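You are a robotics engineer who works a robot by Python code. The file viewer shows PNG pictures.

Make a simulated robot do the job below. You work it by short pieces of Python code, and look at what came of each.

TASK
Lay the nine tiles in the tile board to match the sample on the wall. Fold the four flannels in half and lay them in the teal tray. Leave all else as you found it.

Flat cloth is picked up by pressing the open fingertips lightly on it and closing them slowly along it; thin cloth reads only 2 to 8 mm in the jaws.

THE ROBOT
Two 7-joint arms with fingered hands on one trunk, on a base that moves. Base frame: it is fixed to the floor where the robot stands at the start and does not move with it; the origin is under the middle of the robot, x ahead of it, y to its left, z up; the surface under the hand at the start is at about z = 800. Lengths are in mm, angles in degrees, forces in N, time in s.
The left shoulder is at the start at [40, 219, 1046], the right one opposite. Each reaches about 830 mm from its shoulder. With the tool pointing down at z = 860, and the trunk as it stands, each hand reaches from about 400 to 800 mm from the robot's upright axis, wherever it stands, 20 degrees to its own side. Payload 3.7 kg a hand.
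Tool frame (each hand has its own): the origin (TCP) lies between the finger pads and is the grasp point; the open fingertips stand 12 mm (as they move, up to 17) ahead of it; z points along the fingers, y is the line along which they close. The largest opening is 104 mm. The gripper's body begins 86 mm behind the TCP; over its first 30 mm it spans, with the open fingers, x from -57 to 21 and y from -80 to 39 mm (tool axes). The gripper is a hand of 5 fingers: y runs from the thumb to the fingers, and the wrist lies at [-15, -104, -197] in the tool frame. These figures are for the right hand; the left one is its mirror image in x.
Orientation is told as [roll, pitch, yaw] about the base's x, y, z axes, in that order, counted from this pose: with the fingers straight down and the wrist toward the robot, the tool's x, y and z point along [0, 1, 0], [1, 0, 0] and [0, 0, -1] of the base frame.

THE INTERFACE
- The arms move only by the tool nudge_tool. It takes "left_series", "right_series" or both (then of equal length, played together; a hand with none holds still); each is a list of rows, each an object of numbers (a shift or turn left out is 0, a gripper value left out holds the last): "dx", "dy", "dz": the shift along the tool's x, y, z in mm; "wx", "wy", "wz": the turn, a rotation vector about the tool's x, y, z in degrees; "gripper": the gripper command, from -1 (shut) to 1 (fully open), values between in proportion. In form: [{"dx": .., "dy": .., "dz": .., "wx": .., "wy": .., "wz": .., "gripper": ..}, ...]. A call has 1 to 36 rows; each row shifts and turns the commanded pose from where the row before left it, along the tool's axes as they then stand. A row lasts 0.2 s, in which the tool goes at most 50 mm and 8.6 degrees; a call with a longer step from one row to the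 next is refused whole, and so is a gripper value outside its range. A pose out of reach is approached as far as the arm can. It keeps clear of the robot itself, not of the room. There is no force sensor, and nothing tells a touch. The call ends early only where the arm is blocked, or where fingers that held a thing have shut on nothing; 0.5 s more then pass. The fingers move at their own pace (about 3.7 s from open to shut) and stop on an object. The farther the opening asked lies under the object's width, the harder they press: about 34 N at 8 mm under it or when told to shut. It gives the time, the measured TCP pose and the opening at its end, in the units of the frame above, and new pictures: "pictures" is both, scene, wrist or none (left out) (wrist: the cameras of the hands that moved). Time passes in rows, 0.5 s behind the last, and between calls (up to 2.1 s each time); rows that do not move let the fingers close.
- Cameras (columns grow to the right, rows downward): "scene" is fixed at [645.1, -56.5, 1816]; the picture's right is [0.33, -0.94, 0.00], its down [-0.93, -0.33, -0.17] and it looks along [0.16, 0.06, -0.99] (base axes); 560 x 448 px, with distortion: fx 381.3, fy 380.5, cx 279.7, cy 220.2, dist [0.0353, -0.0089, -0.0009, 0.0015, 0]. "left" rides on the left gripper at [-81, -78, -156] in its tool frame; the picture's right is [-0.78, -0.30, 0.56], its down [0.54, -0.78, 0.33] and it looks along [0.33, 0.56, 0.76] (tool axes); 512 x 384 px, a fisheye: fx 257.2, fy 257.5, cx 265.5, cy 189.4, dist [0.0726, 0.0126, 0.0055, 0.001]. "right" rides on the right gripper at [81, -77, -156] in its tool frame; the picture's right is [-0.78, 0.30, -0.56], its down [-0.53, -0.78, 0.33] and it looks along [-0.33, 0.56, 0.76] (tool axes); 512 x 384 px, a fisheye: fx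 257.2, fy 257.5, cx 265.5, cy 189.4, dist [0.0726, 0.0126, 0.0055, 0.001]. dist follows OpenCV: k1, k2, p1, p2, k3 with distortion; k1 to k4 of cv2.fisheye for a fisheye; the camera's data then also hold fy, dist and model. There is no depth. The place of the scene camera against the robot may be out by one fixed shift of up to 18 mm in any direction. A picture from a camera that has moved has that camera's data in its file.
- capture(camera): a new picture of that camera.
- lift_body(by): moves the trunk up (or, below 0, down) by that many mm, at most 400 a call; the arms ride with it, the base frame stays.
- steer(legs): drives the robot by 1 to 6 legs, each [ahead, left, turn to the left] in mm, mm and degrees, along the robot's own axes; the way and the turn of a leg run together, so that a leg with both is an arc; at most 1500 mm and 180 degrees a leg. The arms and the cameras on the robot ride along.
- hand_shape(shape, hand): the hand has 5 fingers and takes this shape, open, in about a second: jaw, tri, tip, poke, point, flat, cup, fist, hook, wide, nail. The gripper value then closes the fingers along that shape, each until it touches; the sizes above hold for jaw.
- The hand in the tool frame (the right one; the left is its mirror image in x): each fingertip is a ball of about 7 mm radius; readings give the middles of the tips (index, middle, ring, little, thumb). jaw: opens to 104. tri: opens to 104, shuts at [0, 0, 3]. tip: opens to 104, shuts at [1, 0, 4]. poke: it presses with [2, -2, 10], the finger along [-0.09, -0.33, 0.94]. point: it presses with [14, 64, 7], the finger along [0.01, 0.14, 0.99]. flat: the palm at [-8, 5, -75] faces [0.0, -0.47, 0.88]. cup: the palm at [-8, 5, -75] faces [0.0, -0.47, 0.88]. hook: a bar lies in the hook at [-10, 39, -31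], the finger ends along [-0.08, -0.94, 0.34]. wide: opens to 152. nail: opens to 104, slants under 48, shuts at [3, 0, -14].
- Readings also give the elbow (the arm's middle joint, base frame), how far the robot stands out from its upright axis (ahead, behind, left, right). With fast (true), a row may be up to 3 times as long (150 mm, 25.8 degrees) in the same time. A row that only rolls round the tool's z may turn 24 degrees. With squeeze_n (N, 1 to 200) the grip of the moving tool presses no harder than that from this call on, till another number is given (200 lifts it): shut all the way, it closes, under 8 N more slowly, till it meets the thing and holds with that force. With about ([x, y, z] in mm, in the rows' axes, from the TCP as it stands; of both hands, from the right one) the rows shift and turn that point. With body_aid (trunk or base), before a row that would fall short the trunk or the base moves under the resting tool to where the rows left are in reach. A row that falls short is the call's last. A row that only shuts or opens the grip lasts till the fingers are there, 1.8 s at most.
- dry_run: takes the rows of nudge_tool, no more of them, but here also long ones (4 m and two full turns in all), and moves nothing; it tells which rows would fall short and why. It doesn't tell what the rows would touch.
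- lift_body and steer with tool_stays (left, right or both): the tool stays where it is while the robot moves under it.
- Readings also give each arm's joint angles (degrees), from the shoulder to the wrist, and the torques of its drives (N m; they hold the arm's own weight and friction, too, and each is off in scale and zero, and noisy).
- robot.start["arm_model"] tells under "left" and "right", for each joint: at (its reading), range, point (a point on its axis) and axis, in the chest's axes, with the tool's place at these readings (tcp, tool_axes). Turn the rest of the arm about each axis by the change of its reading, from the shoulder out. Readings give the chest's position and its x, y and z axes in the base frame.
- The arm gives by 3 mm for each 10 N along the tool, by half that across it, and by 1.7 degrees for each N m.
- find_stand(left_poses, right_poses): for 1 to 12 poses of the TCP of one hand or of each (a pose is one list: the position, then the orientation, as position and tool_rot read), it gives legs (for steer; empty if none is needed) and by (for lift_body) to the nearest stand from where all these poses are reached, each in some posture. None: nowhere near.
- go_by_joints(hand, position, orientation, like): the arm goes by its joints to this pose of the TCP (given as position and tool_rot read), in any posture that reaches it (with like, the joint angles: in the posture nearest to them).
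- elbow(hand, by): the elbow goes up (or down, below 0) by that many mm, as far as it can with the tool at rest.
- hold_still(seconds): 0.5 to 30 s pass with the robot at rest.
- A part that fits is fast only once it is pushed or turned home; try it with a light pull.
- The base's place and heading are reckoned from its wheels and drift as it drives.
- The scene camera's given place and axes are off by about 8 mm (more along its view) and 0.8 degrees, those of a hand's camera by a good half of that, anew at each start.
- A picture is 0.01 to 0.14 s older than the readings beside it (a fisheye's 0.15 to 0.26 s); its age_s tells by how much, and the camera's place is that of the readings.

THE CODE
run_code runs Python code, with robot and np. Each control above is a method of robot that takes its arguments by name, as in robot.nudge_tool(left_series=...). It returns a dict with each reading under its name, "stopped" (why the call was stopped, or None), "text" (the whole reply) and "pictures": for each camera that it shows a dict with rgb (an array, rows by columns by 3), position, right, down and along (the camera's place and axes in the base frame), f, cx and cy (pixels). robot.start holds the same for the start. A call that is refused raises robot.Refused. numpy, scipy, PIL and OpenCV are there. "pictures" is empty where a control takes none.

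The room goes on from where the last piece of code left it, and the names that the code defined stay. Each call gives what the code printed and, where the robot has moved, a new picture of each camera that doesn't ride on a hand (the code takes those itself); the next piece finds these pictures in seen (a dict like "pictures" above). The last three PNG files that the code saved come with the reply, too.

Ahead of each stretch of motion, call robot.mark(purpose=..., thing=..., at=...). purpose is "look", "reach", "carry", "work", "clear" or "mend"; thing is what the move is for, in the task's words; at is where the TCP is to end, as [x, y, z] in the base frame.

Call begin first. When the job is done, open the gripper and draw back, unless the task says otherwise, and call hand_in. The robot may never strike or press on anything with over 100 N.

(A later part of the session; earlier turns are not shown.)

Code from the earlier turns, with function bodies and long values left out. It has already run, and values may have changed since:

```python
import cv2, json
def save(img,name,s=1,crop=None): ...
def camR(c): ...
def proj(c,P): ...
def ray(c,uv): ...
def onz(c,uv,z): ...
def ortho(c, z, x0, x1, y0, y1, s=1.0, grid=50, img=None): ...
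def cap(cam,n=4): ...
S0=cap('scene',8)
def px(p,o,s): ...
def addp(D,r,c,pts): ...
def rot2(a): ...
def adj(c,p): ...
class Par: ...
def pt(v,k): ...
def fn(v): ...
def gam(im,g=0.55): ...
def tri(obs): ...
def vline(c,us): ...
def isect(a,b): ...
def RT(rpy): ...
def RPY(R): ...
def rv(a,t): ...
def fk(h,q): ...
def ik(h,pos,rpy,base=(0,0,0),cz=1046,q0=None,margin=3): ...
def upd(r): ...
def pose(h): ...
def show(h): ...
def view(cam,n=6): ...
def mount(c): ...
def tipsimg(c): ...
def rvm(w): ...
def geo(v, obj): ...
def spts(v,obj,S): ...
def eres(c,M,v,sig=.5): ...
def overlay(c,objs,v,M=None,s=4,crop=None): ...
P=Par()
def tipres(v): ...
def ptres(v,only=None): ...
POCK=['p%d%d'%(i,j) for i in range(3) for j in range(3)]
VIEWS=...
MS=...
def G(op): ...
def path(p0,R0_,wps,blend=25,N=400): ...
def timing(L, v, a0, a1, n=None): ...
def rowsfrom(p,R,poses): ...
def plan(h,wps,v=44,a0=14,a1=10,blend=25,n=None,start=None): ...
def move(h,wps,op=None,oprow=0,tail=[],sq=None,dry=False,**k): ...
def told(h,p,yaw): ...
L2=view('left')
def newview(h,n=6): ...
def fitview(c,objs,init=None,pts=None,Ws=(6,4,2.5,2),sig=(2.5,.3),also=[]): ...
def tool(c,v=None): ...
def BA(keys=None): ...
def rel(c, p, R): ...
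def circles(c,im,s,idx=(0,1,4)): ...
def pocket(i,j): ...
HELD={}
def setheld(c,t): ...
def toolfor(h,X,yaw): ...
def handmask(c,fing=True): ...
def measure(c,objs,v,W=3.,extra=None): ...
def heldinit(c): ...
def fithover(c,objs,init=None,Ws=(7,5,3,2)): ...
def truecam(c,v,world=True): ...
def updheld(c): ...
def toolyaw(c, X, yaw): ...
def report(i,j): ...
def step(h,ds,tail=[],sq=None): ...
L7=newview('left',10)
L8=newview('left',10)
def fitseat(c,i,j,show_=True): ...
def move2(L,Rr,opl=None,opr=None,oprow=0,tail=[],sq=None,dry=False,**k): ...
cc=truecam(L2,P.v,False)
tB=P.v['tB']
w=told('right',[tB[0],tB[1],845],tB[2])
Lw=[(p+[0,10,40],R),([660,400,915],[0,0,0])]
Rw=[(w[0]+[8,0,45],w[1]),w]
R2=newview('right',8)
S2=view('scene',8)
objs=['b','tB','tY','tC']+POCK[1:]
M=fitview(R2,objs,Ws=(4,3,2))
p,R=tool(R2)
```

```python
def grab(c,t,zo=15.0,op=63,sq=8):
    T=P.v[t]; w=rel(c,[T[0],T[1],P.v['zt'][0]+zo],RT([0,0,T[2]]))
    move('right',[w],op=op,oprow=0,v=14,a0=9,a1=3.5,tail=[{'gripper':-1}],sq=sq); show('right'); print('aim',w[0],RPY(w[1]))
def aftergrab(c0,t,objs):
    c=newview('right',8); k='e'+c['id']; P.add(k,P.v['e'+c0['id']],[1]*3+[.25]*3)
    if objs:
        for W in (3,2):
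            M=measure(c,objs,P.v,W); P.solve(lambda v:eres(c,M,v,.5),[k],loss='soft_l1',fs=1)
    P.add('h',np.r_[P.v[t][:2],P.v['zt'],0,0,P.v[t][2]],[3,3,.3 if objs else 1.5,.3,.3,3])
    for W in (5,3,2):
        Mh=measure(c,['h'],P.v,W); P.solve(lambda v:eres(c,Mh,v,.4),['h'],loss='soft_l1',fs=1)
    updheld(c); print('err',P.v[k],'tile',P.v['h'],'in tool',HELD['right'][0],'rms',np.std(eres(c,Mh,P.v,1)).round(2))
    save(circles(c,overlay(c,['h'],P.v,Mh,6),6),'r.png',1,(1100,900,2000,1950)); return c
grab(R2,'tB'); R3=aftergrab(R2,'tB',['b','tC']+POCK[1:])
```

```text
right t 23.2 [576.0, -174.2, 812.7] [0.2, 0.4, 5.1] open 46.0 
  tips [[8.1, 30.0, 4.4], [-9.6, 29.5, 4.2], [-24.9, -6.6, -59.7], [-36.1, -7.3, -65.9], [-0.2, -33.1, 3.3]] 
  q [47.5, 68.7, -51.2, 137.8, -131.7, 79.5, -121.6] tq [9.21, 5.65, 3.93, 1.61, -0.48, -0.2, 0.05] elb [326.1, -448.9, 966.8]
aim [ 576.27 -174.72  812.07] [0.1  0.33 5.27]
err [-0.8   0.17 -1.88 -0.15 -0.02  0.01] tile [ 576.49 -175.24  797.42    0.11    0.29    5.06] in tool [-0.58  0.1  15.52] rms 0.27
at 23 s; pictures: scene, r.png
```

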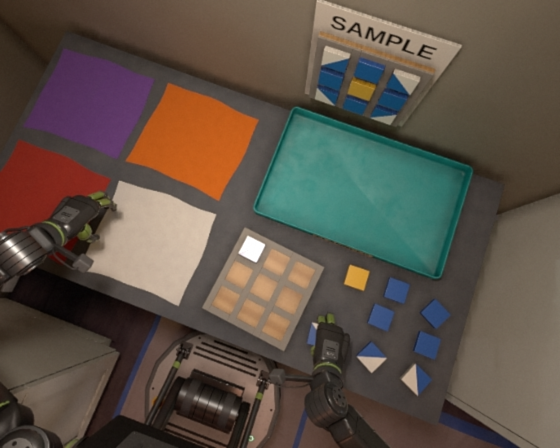

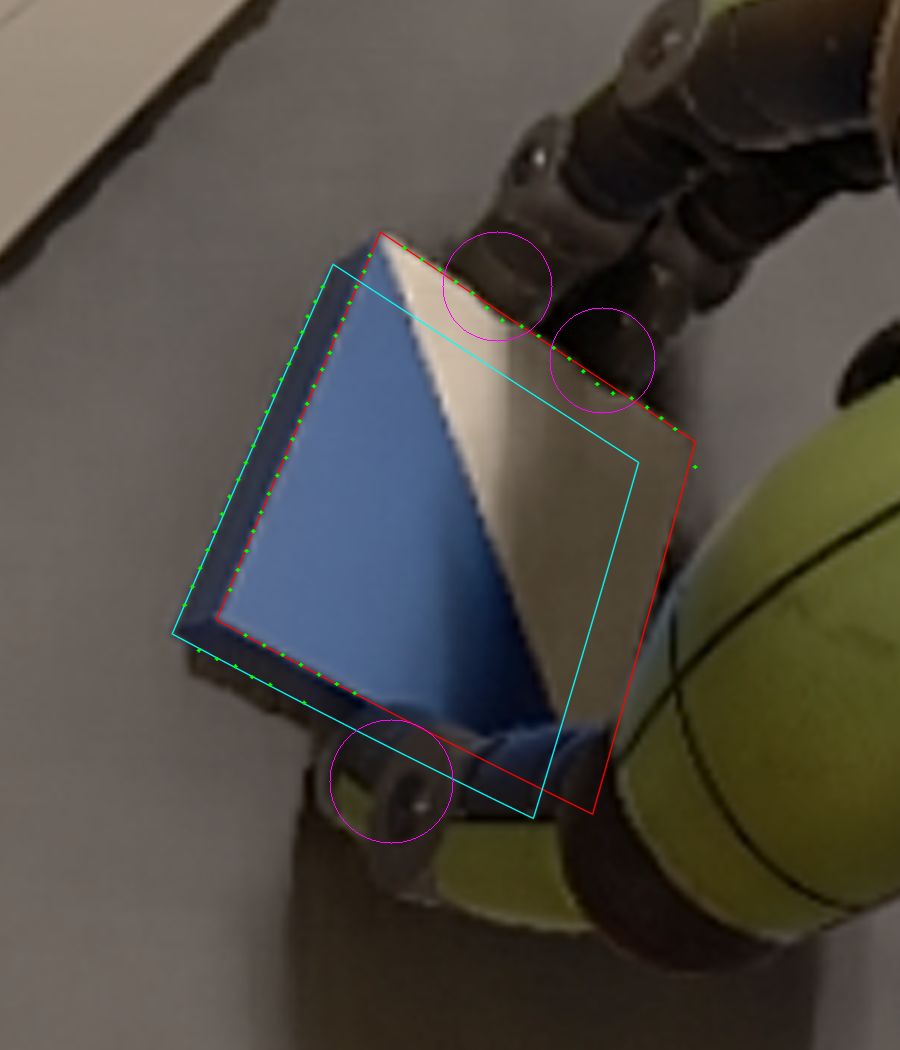

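```python
EB=[None]  # last view error near the board
def carry(c,i,j,what,lift=34,over=6.5):
    X=pocket(i,j)+[0,0,over]; tp,tR=toolfor('right',X,P.v['b'][2])
    p0,R0_=tool(c); tR=rvm([0,0,P.v['b'][2]-P.v['h'][5]])@R0_; tR=RT([0,0,RPY(tR)[2]]); tp=X-tR@HELD['right'][0]
    e=(EB[0] if EB[0] is not None else P.v['e'+c['id']])+P.v['aright']; w=(tp-e[:3],rvm(e[3:]).T@tR)
    robot.mark(purpose='carry',thing=what,at=[float(round(x)) for x in w[0]-[0,0,9]])
    p,R=pose('right'); zc=w[0][2]+22
    d=w[0]-p; d[2]=0; d/=np.linalg.norm(d)
    move('right',[(np.r_[p[:2]+d*3,zc],R),(np.r_[w[0][:2]-d*2,zc],w[1]),w],blend=20,a0=8,a1=3.5,v=42); show('right'); print('aim',w[0],RPY(w[1]))
FILLED={(0,0):'qA'}
def bobjs(i,j): return ['b']+[o for o in POCK if (int(o[1]),int(o[2])) not in FILLED and o!='p%d%d'%(i,j)]
def hover(i,j,init,Ws=(6,4,3,2)):
    c=newview('right',10); k='e'+c['id']; P.add(k,init,[2.5]*3+[.35]*3,np.zeros(6)); objs=bobjs(i,j); Q=list(FILLED.values())
    for W in Ws:
        heldinit(c); M=[m for m in measure(c,objs+Q+['h'],P.v,W) if m[0] in objs or (m[0] in Q and m[0] in GOODQ)]; P.solve(lambda v:eres(c,M,v,.5),[k],loss='soft_l1',fs=1)
    heldinit(c); P.pr['h']=(P.pr['h'][0],np.array([2,2,.7,1,1,3]))
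    for W in (4,3,2,2):
        Mh=measure(c,['h'],P.v,W); P.solve(lambda v:eres(c,Mh,v,.4),['h'],loss='soft_l1',fs=1)
    p,R=tool(c); t=P.v['h']
    print('view err',P.v[k],P.sd[k][:3],'rms',np.std(eres(c,M,P.v,1)).round(2),len(eres(c,M,P.v,1)),'| tile rms',np.std(eres(c,Mh,P.v,1)).round(2),len(eres(c,Mh,P.v,1)),'in tool',R.T@(t[:3]-p),'was',HELD['right'][0]); report(i,j)
    save(overlay(c,['b','h']+POCK+Q,P.v,M+Mh,4,(0,40,380,384)),'r.png'); return c
GOODQ=set()
carry(R3,0,2,'half-white tile to the far right pocket'); R4=hover(0,2,P.v['e'+R3['id']])
```

```text
Traceback (most recent call last):
  File "code25", line 24, in <module>
    carry(R3,0,2,'half-white tile to the far right pocket'); R4=hover(0,2,P.v['e'+R3['id']])
    ~~~~~^^^^^^^^^^^^^^^^^^^^^^^^^^^^^^^^^^^^^^^^^^^^^^^^^^
  File "code25", line 10, in carry
    move('right',[(np.r_[p[:2]+d*3,zc],R),(np.r_[w[0][:2]-d*2,zc],w[1]),w],blend=20,a0=8,a1=3.5,v=42); show('right'); print('aim',w[0],RPY(w[1]))
                         ~~~~~^~~~
ValueError: operands could not be broadcast together with shapes (2,) (3,)
at 23 s; pictures: none, as the robot has not moved
```

```python
def carry(c,i,j,what,over=6.5):
    X=pocket(i,j)+[0,0,over]
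    p0,R0_=tool(c); tR=rvm([0,0,P.v['b'][2]-P.v['h'][5]])@R0_; tR=RT([0,0,RPY(tR)[2]]); tp=X-tR@HELD['right'][0]
    e=(EB[0] if EB[0] is not None else P.v['e'+c['id']])+P.v['aright']; w=(tp-e[:3],rvm(e[3:]).T@tR)
    robot.mark(purpose='carry',thing=what,at=[float(round(x)) for x in w[0]-[0,0,9]])
    p,R=pose('right'); zc=w[0][2]+22
    d=(w[0]-p)[:2]; d/=np.linalg.norm(d)
    move('right',[(np.r_[p[:2]+d*3,zc],R),(np.r_[w[0][:2]-d*2,zc],w[1]),w],blend=20,a0=8,a1=3.5,v=42); show('right'); print('aim',w[0],RPY(w[1]))
carry(R3,0,2,'half-white tile to the far right pocket'); R4=hover(0,2,P.v['e'+R3['id']])
```

```text
right t 26.1 [702.3, -82.2, 834.7] [0.0, 0.2, -6.9] open 46.0 
  tips [[9.4, 29.9, 4.1], [-8.1, 29.9, 4.4], [-25.4, -3.9, -66.8], [-36.9, -6.2, -71.0], [-0.2, -33.1, 3.3]] 
  q [64.2, 36.0, -59.7, 110.4, -140.7, 96.2, -115.1] tq [14.73, 2.27, 4.83, 2.73, -0.57, -0.23, 0.08] elb [466.0, -330.9, 937.9]
aim [702.21 -82.55 834.49] [ 0.09  0.34 -7.11]
Traceback (most recent call last):
  File "code26", line 10, in <module>
    carry(R3,0,2,'half-white tile to the far right pocket'); R4=hover(0,2,P.v['e'+R3['id']])
                                                                ~~~~~^^^^^^^^^^^^^^^^^^^^^^^
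  File "code25", line 21, in hover
    print('view err',P.v[k],P.sd[k][:3],'rms',np.std(eres(c,M,P.v,1)).round(2),len(eres(c,M,P.v,1)),'| tile rms',np.std(eres(c,Mh,P.v,1)).round(2),len(eres(c,Mh,P.v,1)),'in tool',R.T@(t[:3]-p),'was',HELD['right'][0]); report(i,j)
                            ~~~~^^^
KeyError: 'eR19'
at 26 s; pictures: scene
```

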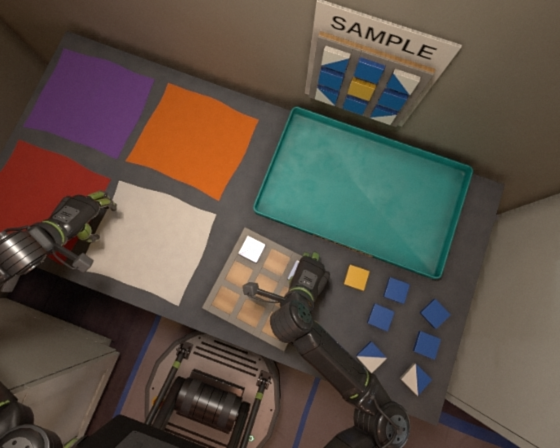

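```python
def hover(i,j,init,Ws=(6,4,3,2)):
    c=newview('right',10); k='e'+c['id']; P.add(k,init,[2.5]*3+[.35]*3,np.zeros(6)); objs=bobjs(i,j); Q=list(FILLED.values())
    for W in Ws:
        heldinit(c); M=[m for m in measure(c,objs+Q+['h'],P.v,W) if m[0] in objs or (m[0] in Q and m[0] in GOODQ)]; P.solve(lambda v:eres(c,M,v,.5),[k],loss='soft_l1',fs=1)
    sd=P.sd[k][:3]
    heldinit(c); P.pr['h']=(P.pr['h'][0],np.array([2,2,.7,1,1,3]))
    for W in (4,3,2,2):
        Mh=measure(c,['h'],P.v,W); P.solve(lambda v:eres(c,Mh,v,.4),['h'],loss='soft_l1',fs=1)
    p,R=tool(c); t=P.v['h']
    print('view err',P.v[k],sd,'rms',np.std(eres(c,M,P.v,1)).round(2),len(eres(c,M,P.v,1)),'| tile rms',np.std(eres(c,Mh,P.v,1)).round(2),len(eres(c,Mh,P.v,1)),'in tool',R.T@(t[:3]-p),'was',HELD['right'][0]); report(i,j)
    save(overlay(c,['b','h']+POCK+Q,P.v,M+Mh,4,(0,40,380,384)),'r.png'); c['M']=M; return c
R4=hover(0,2,P.v['e'+R3['id']])
```

```text
view err [-0.01  1.04 -1.11 -0.13 -0.04 -0.05] [0.11 0.08 0.15] rms 0.32 318 | tile rms 0.45 69 in tool [ 2.08 -0.15 15.86] was [-0.58  0.1  15.52]
tile - pocket (board axes) [0.51 3.97] over rim 7.14 yaw 0.7 tilt [ 7.18 -0.22]
at 26 s; pictures: r.png
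```

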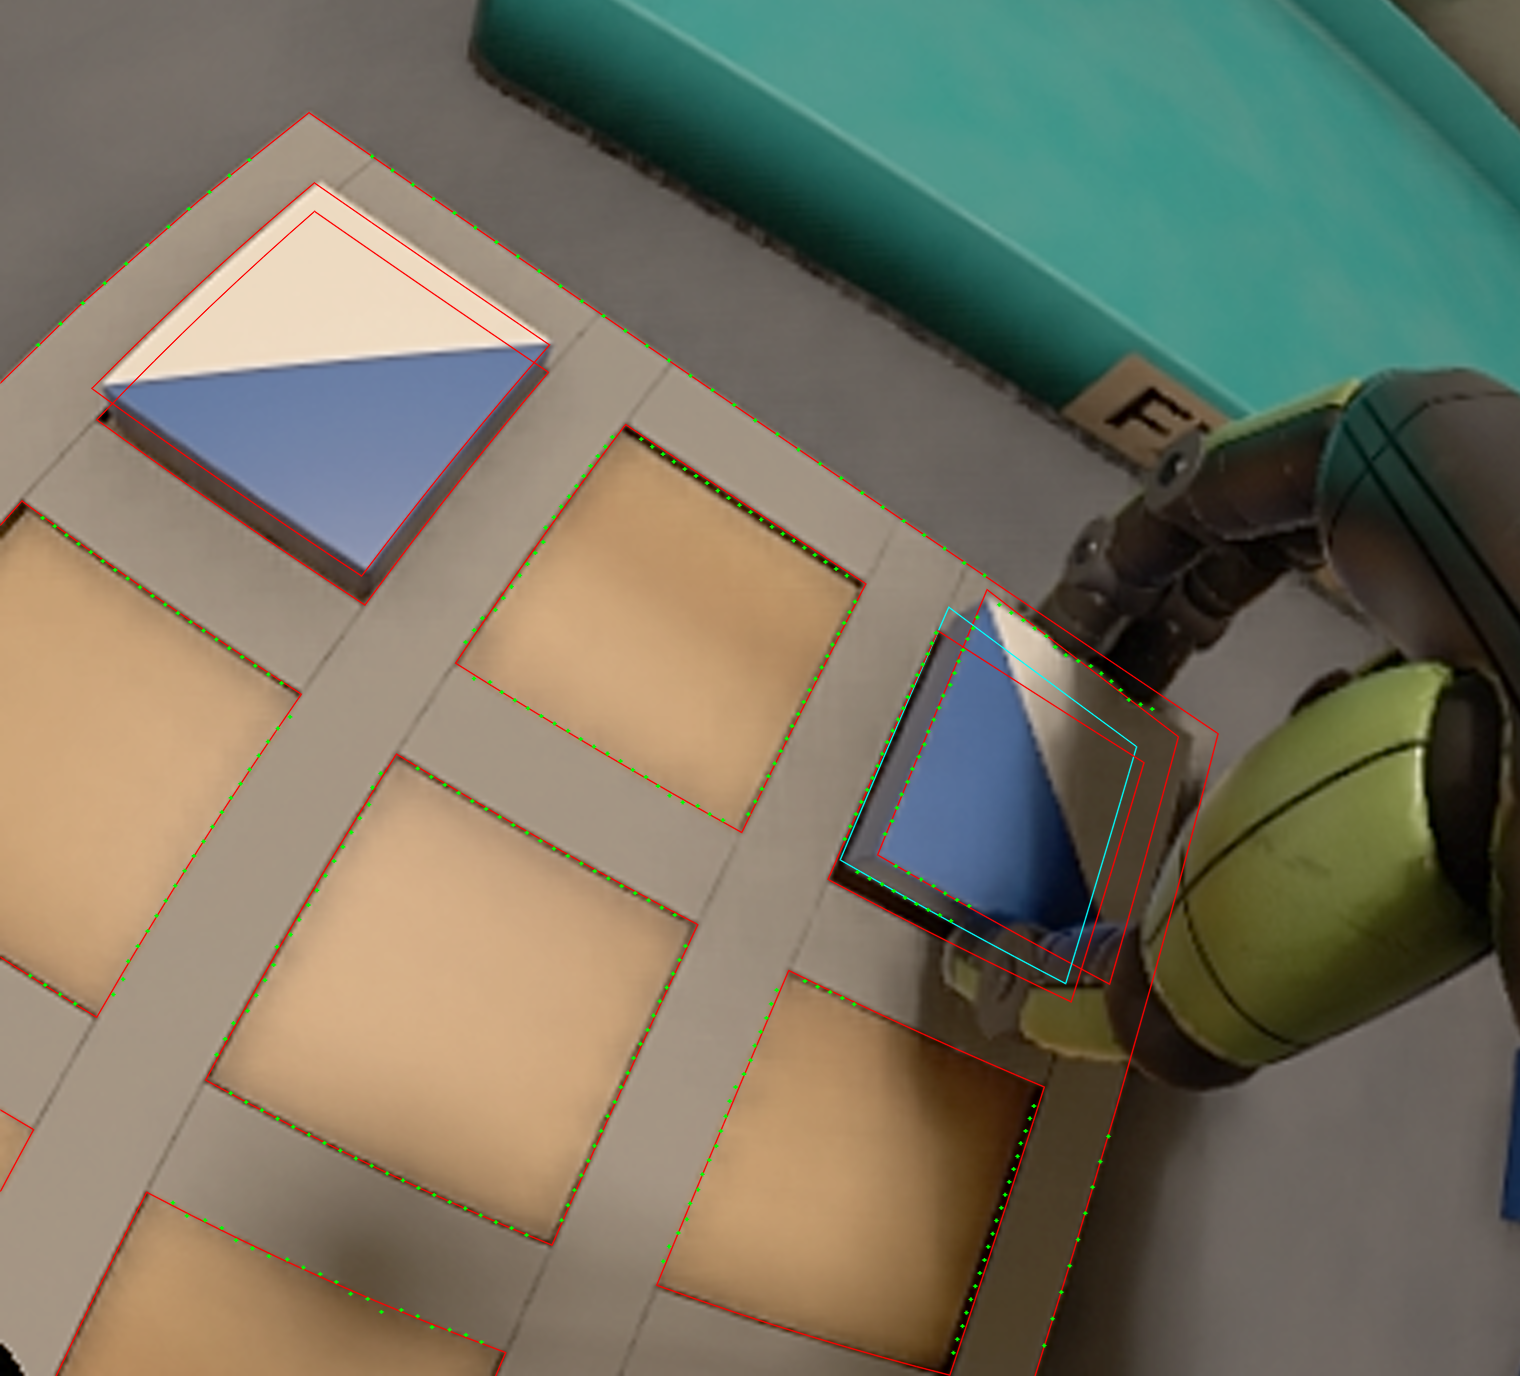

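```python
def cr(c,g=.55,s=8,b=(195,165,320,310)): return cv2.resize(gam(c['rgb'],g)[b[1]:b[3],b[0]:b[2]],None,fx=s,fy=s,interpolation=cv2.INTER_CUBIC)
save(np.concatenate([cr(R3,s=7),cr(R4,s=7)],1),'r.png')
```

```text
at 26 s; pictures: r.png
```

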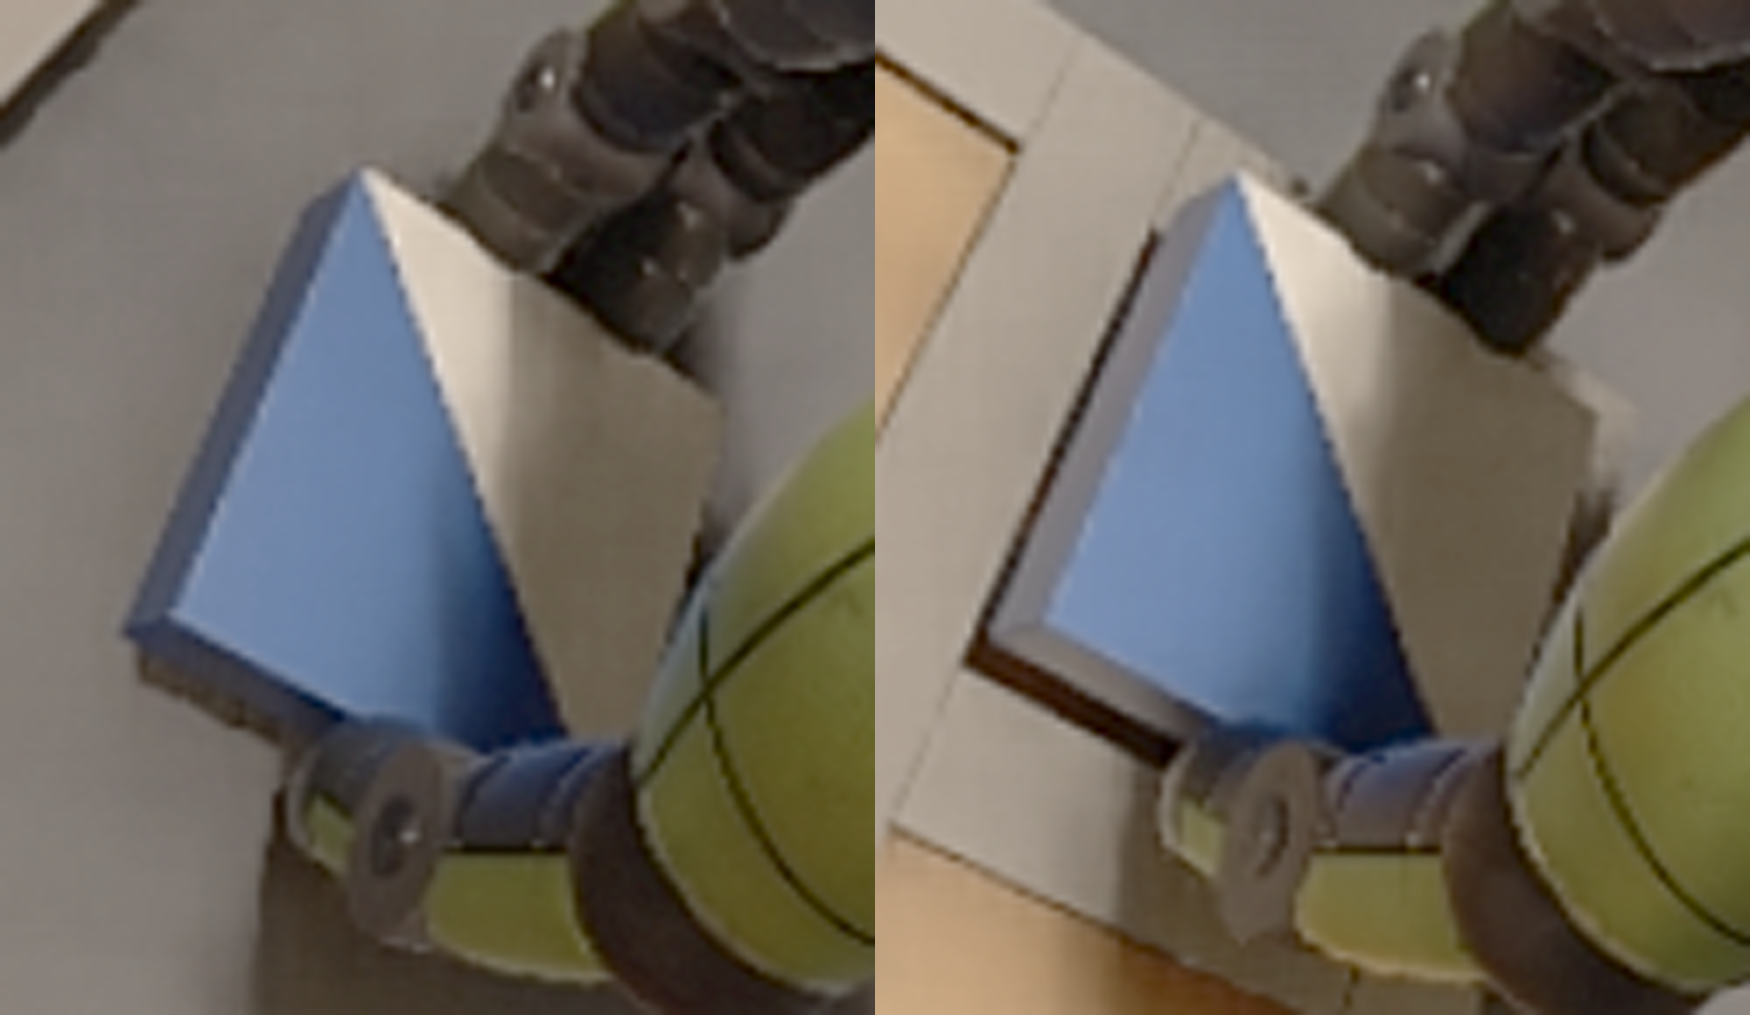

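```python
def tops(c,W):
    out=[]
    for o,S,U,N,Wt in measure(c,['h'],P.v,W):
        k=(S[:,2]==0)&~((S[:,0]==0)&(S[:,1]>.2)&(S[:,1]<.8)); out.append((o,S[k],U[k],N[k],Wt[k]))
    return out
def fitheld(c):
    heldinit(c); P.pr['h']=(P.pr['h'][0],np.array([2,2,.6,.4,.4,3]))
    for W in (3,2,2):
        Mh=tops(c,W); P.solve(lambda v:eres(c,Mh,v,.4),['h'],loss='soft_l1',fs=1)
    return Mh
def hover(i,j,init,Ws=(6,4,3,2),c=None):
    c=c or newview('right',10); k='e'+c['id']; P.add(k,init,[2.5]*3+[.35]*3,np.zeros(6)); objs=bobjs(i,j); Q=list(FILLED.values())
    for W in Ws:
        heldinit(c); M=[m for m in measure(c,objs+Q+['h'],P.v,W) if m[0] in objs or (m[0] in Q and m[0] in GOODQ)]; P.solve(lambda v:eres(c,M,v,.5),[k],loss='soft_l1',fs=1)
    sd=P.sd[k][:3]; Mh=fitheld(c); p,R=tool(c); t=P.v['h']
    print('view err',P.v[k],sd,'rms',np.std(eres(c,M,P.v,1)).round(2),len(eres(c,M,P.v,1)),'| tile rms',np.std(eres(c,Mh,P.v,1)).round(2),len(eres(c,Mh,P.v,1)),'in tool',R.T@(t[:3]-p),'was',HELD['right'][0]); report(i,j)
    im=overlay(c,['b','h']+POCK+Q,P.v,M+Mh,7,(195,165,320,310)); save(np.concatenate([im,cr(c,s=7)],1),'r.png'); c['M']=M; return c
fitheld(R3);p,R=tool(R3);print(R.T@(P.v['h'][:3]-p))
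R4=hover(0,2,P.v['e'+R4['id']],(2,),R4)
```

```text
[-0.57  0.07 15.27]
view err [-0.02  1.03 -1.12 -0.12 -0.05 -0.05] [0.11 0.08 0.15] rms 0.29 317 | tile rms 0.24 33 in tool [-0.66  0.18 15.48] was [-0.58  0.1  15.52]
tile - pocket (board axes) [0.84 1.22] over rim 7.51 yaw 0.07 tilt [ 0.2  -0.05]
at 26 s; pictures: r.png
```

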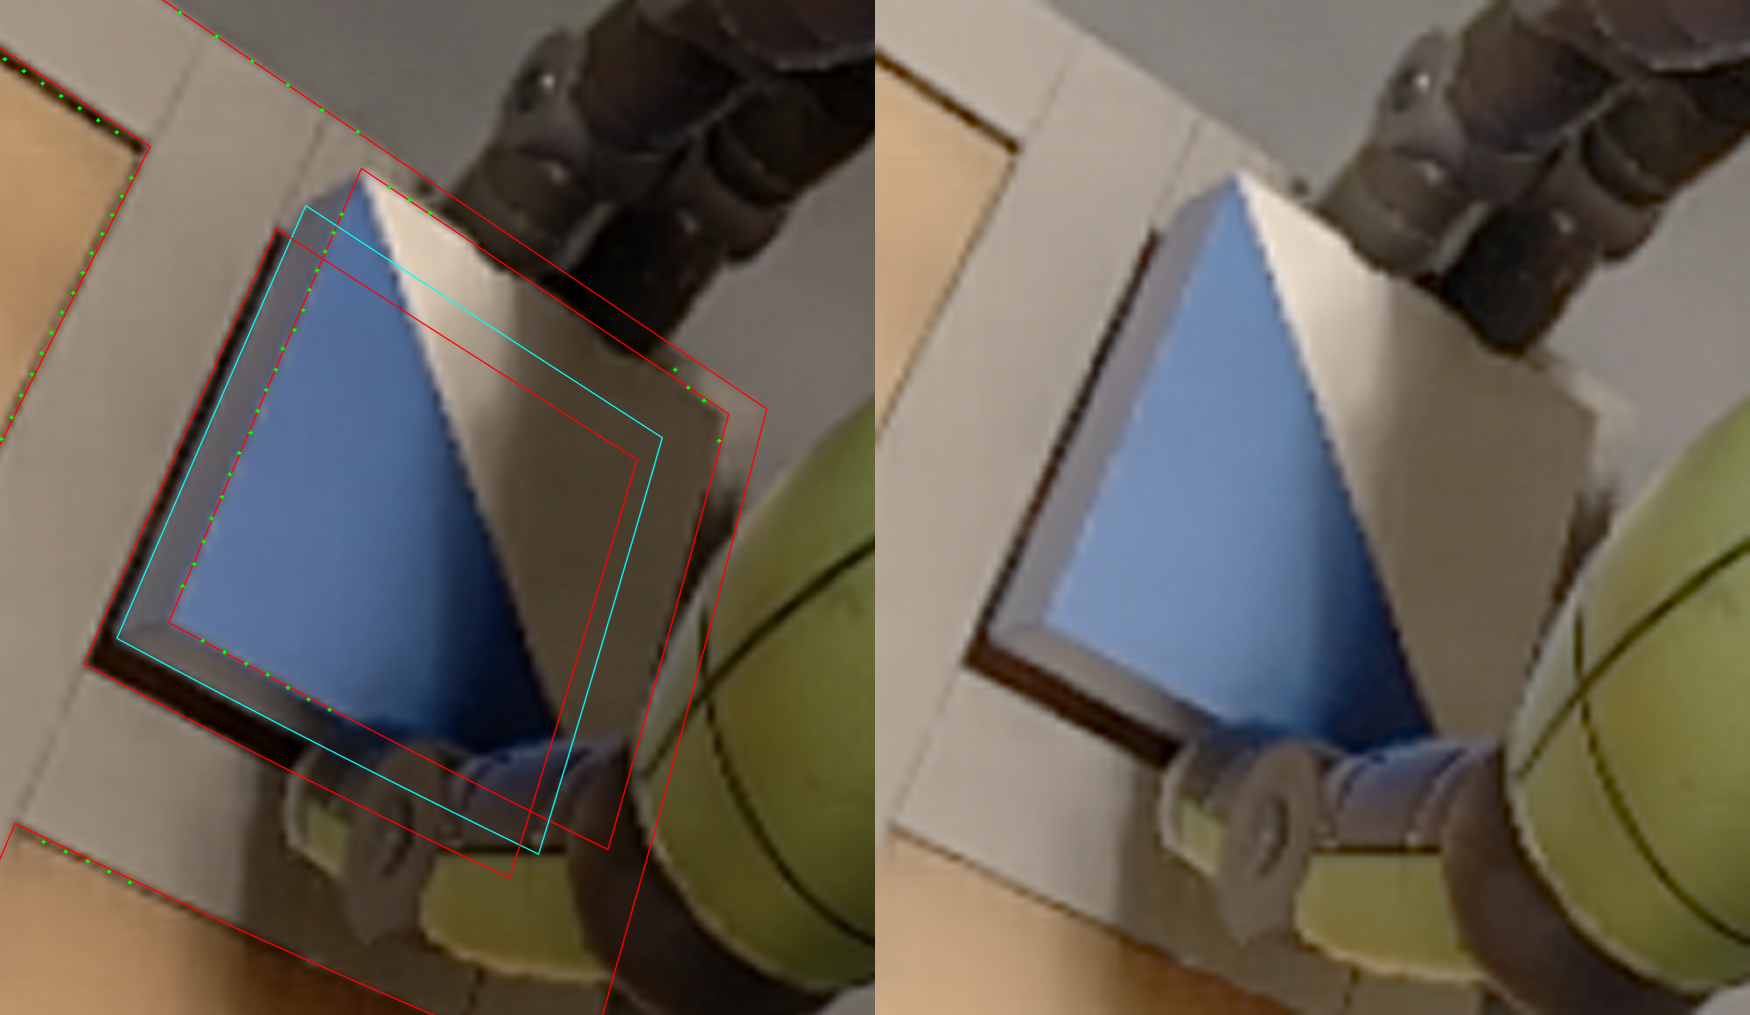

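```python
def insert(c,i,j,depth=2.4):
    updheld(c); d=pocket(i,j)-P.v['h'][:3]; dy=(P.v['b'][2]-P.v['h'][5]+45)%90-45; p,R=pose('right'); dz=d[2]-depth
    Rz=rvm([0,0,dy if abs(dy)>.3 else 0])
    ps=[(p+[d[0]*a,d[1]*a,dz*b],Rz@R) for a,b in [(.8,.2),(1,.45),(1,.68),(1,.87),(1,1)]]
    upd(robot.nudge_tool(right_series=rowsfrom(p,R,ps))); show('right'); print('aim',ps[-1][0])
    return hover(i,j,P.v['e'+c['id']],(3,2))
R5=insert(R4,0,2)
```

```text
right t 27.3 [701.3, -83.4, 825.4] [0.1, 0.2, -6.9] open 46.2 
  tips [[9.4, 29.9, 4.1], [-8.1, 29.9, 4.4], [-25.4, -3.9, -66.8], [-36.9, -6.2, -71.0], [0.8, -33.3, 2.3]] 
  q [63.1, 36.5, -60.3, 110.6, -141.5, 95.0, -114.8] tq [14.2, 2.35, 4.25, 2.15, -0.49, -0.15, 0.06] elb [462.9, -333.9, 935.0]
aim [701.31 -83.3  824.79]
view err [-0.13  1.21  0.21 -0.12 -0.04  0.02] [0.08 0.06 0.14] rms 0.29 323 | tile rms 0.19 31 in tool [-0.47  0.41 15.49] was [-0.66  0.18 15.48]
tile - pocket (board axes) [0.09 0.29] over rim -0.46 yaw -0.94 tilt [0.39 0.02]
at 27 s; pictures: scene, r.png
```

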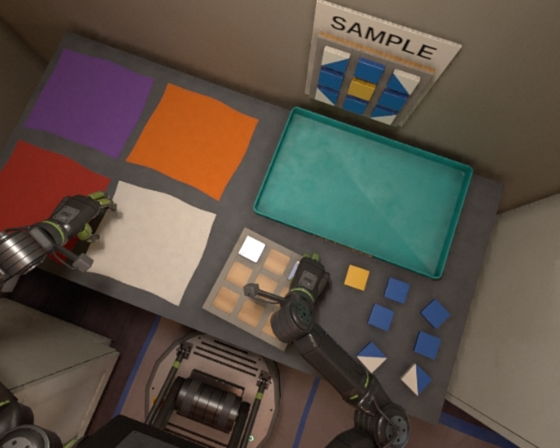

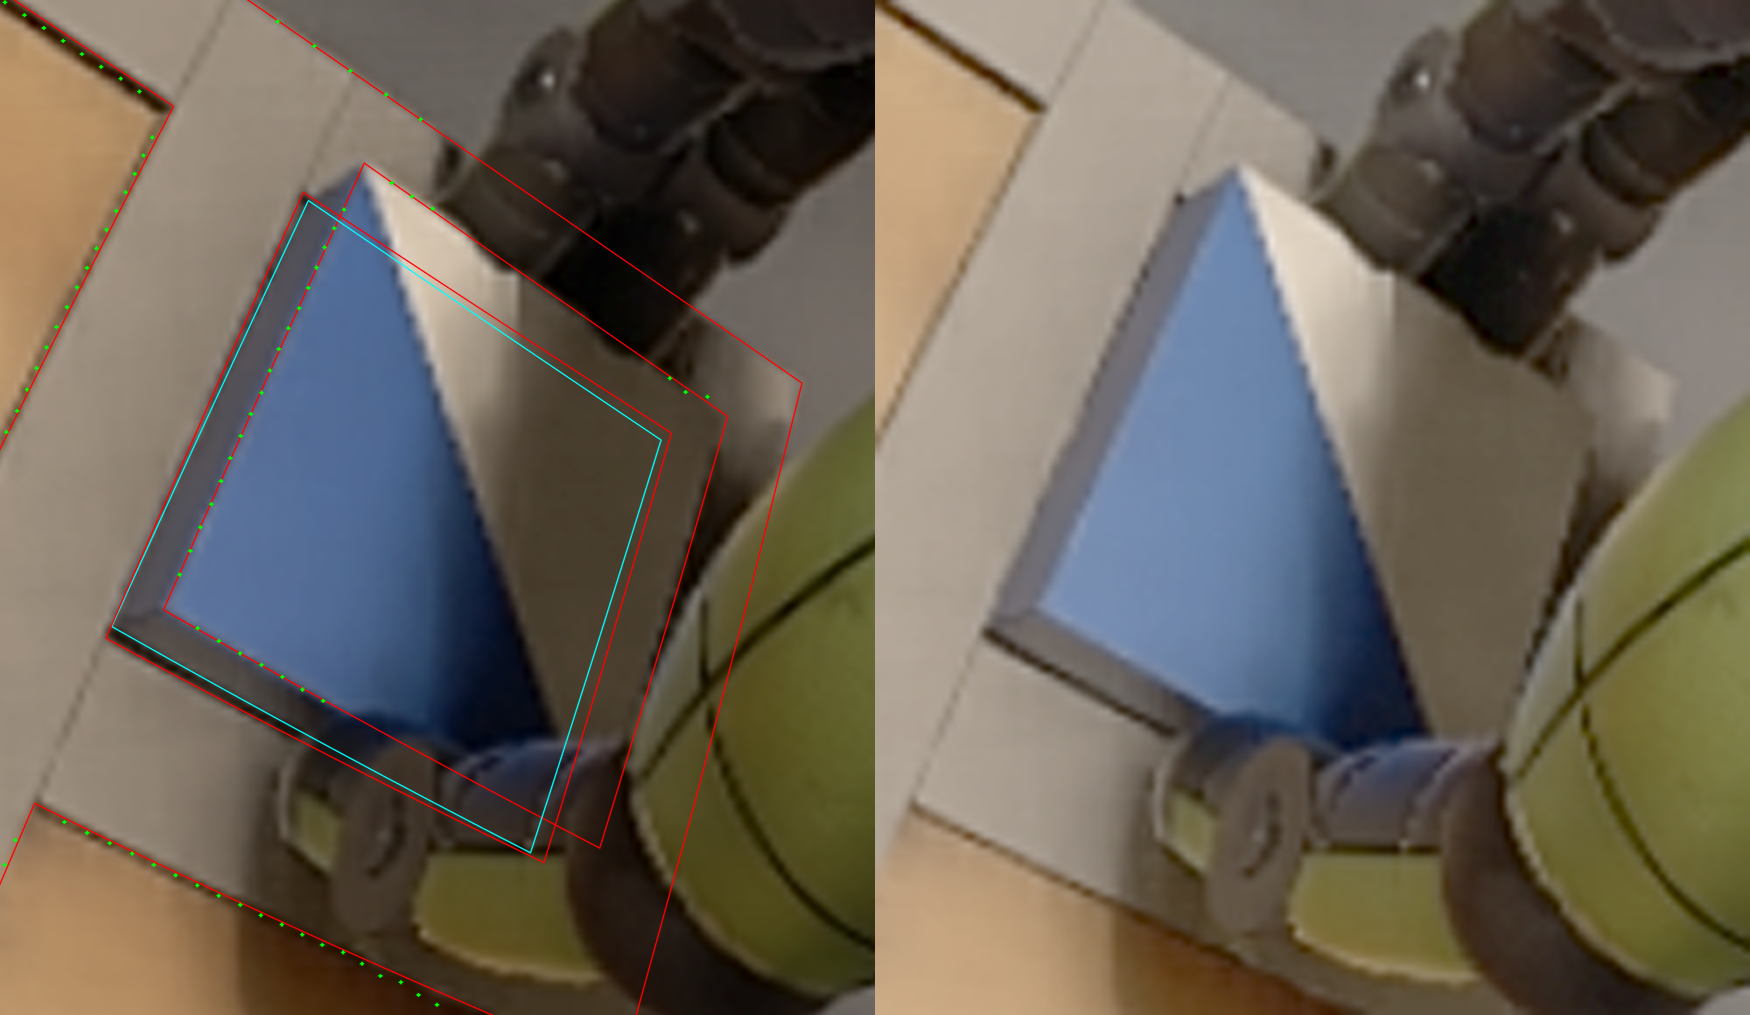

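```python
def tweak(dx,dy,dz=0,yaw=0):
    p,R=pose('right'); d=np.r_[rot2(P.v['b'][2])@[dx,dy],dz]
    upd(robot.nudge_tool(right_series=rowsfrom(p,R,[(p+d*a,rvm([0,0,yaw*a])@R) for a in (.5,1)]))); show('right')
tweak(-.2,-.8,0,.6); R6=hover(0,2,P.v['e'+R5['id']],(3,2))
```

```text
right t 27.9 [701.0, -84.1, 825.0] [-0.1, 0.0, -6.4] open 46.7 
  tips [[9.4, 29.9, 4.1], [-8.1, 29.9, 4.4], [-25.4, -3.9, -66.8], [-36.9, -6.2, -71.0], [0.8, -33.3, 2.3]] 
  q [63.1, 36.8, -60.3, 110.8, -141.5, 94.7, -115.3] tq [13.37, 2.53, 3.86, 2.28, -0.25, 0.0, 0.04] elb [462.1, -335.1, 934.8]
view err [ 0.51  1.49 -1.05 -0.03 -0.02 -0.52] [0.08 0.06 0.13] rms 0.3 326 | tile rms 0.33 33 in tool [-0.44  0.28 15.29] was [-0.66  0.18 15.48]
tile - pocket (board axes) [ 0.39 -0.08] over rim -1.92 yaw -0.83 tilt [ 0.02 -0.16]
at 28 s; pictures: scene, r.png
```

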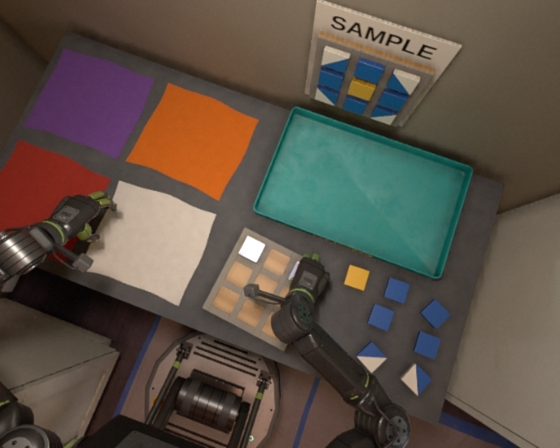

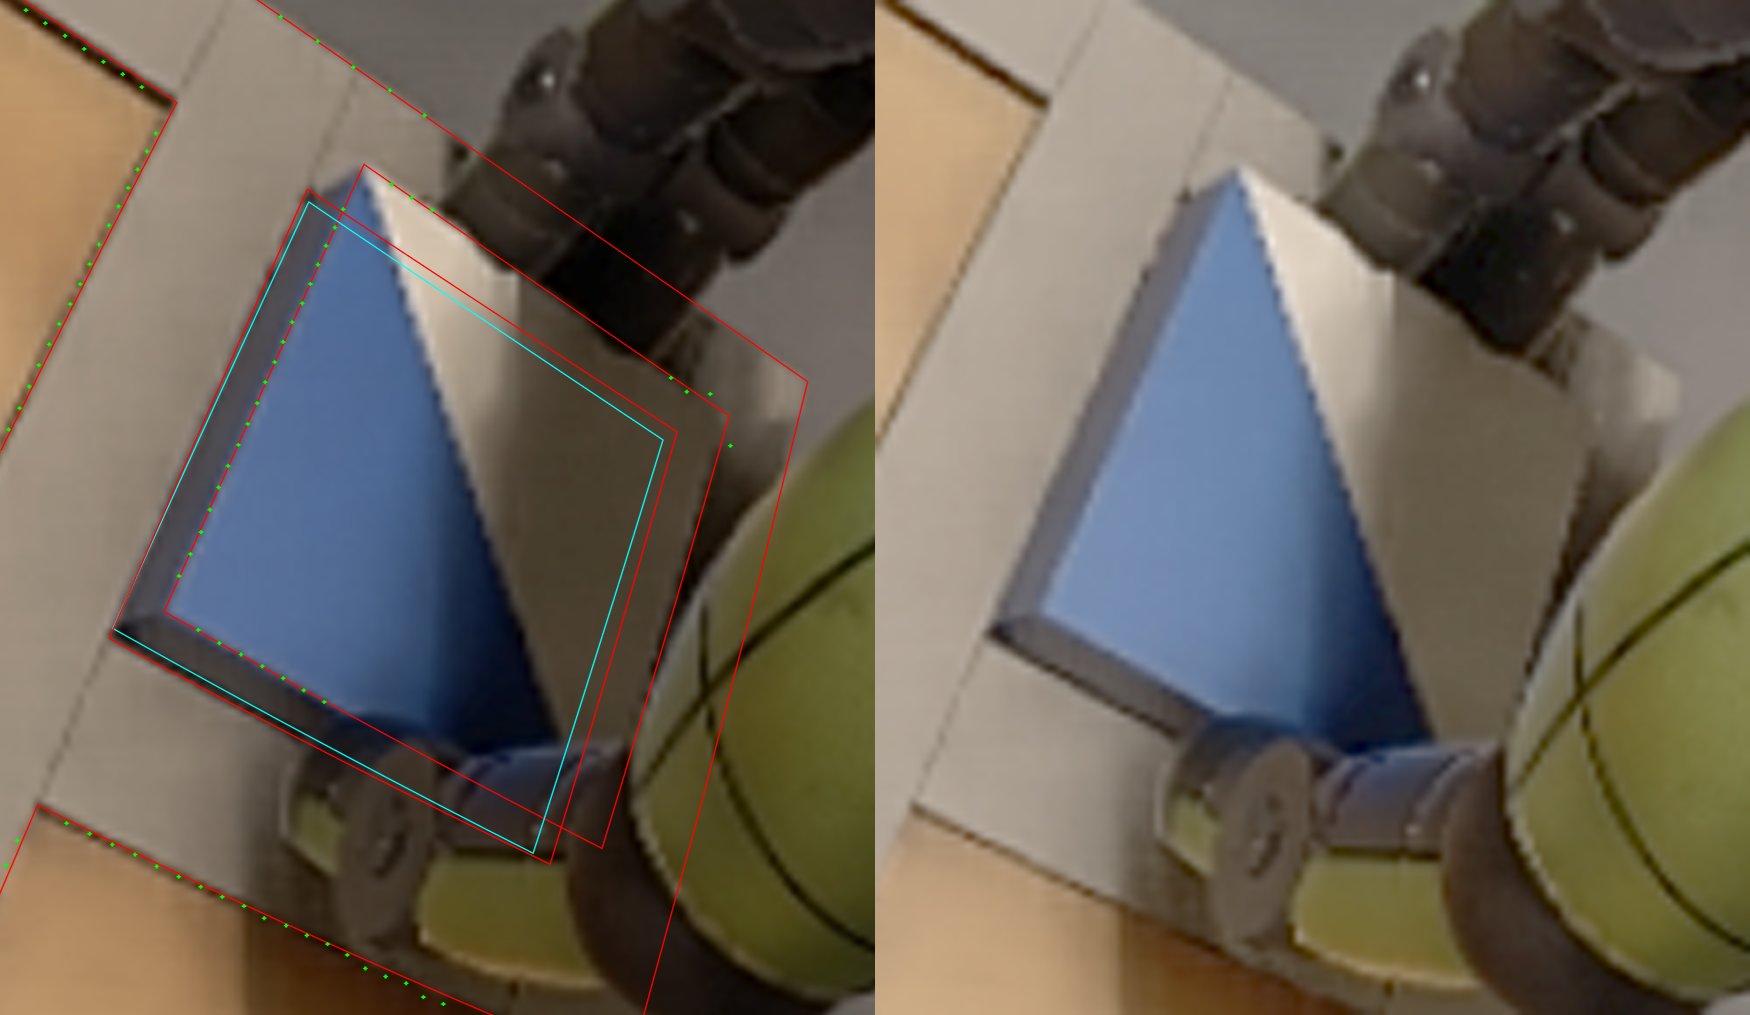

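```python
ET=[P.v['e'+R3['id']].copy()]
def boardcheck(n=6):
    c=view('scene',n); c['f32']=c['rgb'].astype(np.float32); v0=P.v['b'].copy(); out=[]
    M=measure(c,['b'],P.v,2); M0=measure(S0,['b'],P.v,2)
    for cc_,MM in ((c,M),(S0,M0)):
        P.solve(lambda v:eres(cc_,MM,v,.25),['b'],loss='cauchy',fs=1); out.append(P.v['b'].copy()); P.v['b']=v0.copy()
    print('board moved by',out[0]-out[1]); return c,out[0]-out[1]
def release_next(i,j,name,t,what,op=66):
    FILLED[(i,j)]=name; P.add(name,np.r_[pocket(i,j)[:2],P.v['b'][2]],[.6,.6,.7])
    p,R=pose('right'); robot.mark(purpose='clear',thing='tile in its pocket',at=[float(round(x)) for x in p+[0,0,25]])
    upd(robot.nudge_tool(right_series=[{'gripper':G(56.5)}]))
    T=P.v[t]; e=ET[0]+P.v['aright']; w=(np.array([T[0],T[1],P.v['zt'][0]+42])-e[:3],rvm(e[3:]).T@RT([0,0,T[2]]))
    robot.mark(purpose='reach',thing=what,at=[float(round(x)) for x in w[0]-[0,0,28]])
    p,R=pose('right'); zc=p[2]+34; d=(w[0]-p)[:2]; d/=np.linalg.norm(d)
    move('right',[(np.r_[p[:2],zc],R),(np.r_[w[0][:2]-d*10,zc],w[1]),w],op=op,oprow=3,blend=18,a0=8,a1=7,v=44,tail=[{}]); show('right')
def pickview(t,others,init=None):
    c=newview('right',8); objs=[t]+others
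    M=fitview(c,objs,ET[0] if init is None else init,Ws=(7,5,3,2),sig=(2,.25))
    for W in (2,):
        Mt=measure(c,[t],P.v,W); P.pr[t]=(P.v[t].copy(),np.array([.7,.7,1.5])); P.solve(lambda v:eres(c,Mt,v,.5),[t],loss='soft_l1',fs=1)
    p,R=tool(c); print(t,P.v[t],'in tool',R.T@(np.r_[P.v[t][:2],P.v['zt']]-p)); ET[0]=P.v['e'+c['id']].copy()
    save(circles(c,overlay(c,objs,P.v,M,3),3),'r.png'); return c
EB[0]=P.v['e'+R4['id']]-[0,0,.6,0,0,0]
release_next(0,2,'qB','tF','blue tile')
R7=pickview('tF',['tE','tY','tC','b','p12','p22','p21','tH'])
c,_=boardcheck(); save(c['rgb'],'s.png',6,(190,215,340,360))
```

```text
right t 31.9 [669.4, -307.0, 838.3] [0.2, 0.5, -3.1] open 66.0 
  tips [[9.0, 40.3, 4.1], [-7.9, 39.8, 3.9], [-25.4, -7.0, -54.8], [-36.3, -7.4, -62.6], [0.2, -41.2, 3.4]] 
  q [52.6, 73.7, -47.7, 111.2, -119.1, 69.6, -141.4] tq [10.64, 6.19, 5.05, 1.11, -0.36, -0.42, 0.03] elb [311.9, -458.7, 994.1]
fit R23 [-0.76  0.9   0.43 -0.05 -0.12  0.12] [0.09 0.07 0.09 0.04 0.09 0.04] rms 0.29 n 325
tF [ 670.13 -306.73   -3.18] in tool [-0.11  0.37 43.37]
board moved by [ 0.01  0.   -0.01]
at 32 s; pictures: scene, r.png, s.png
```

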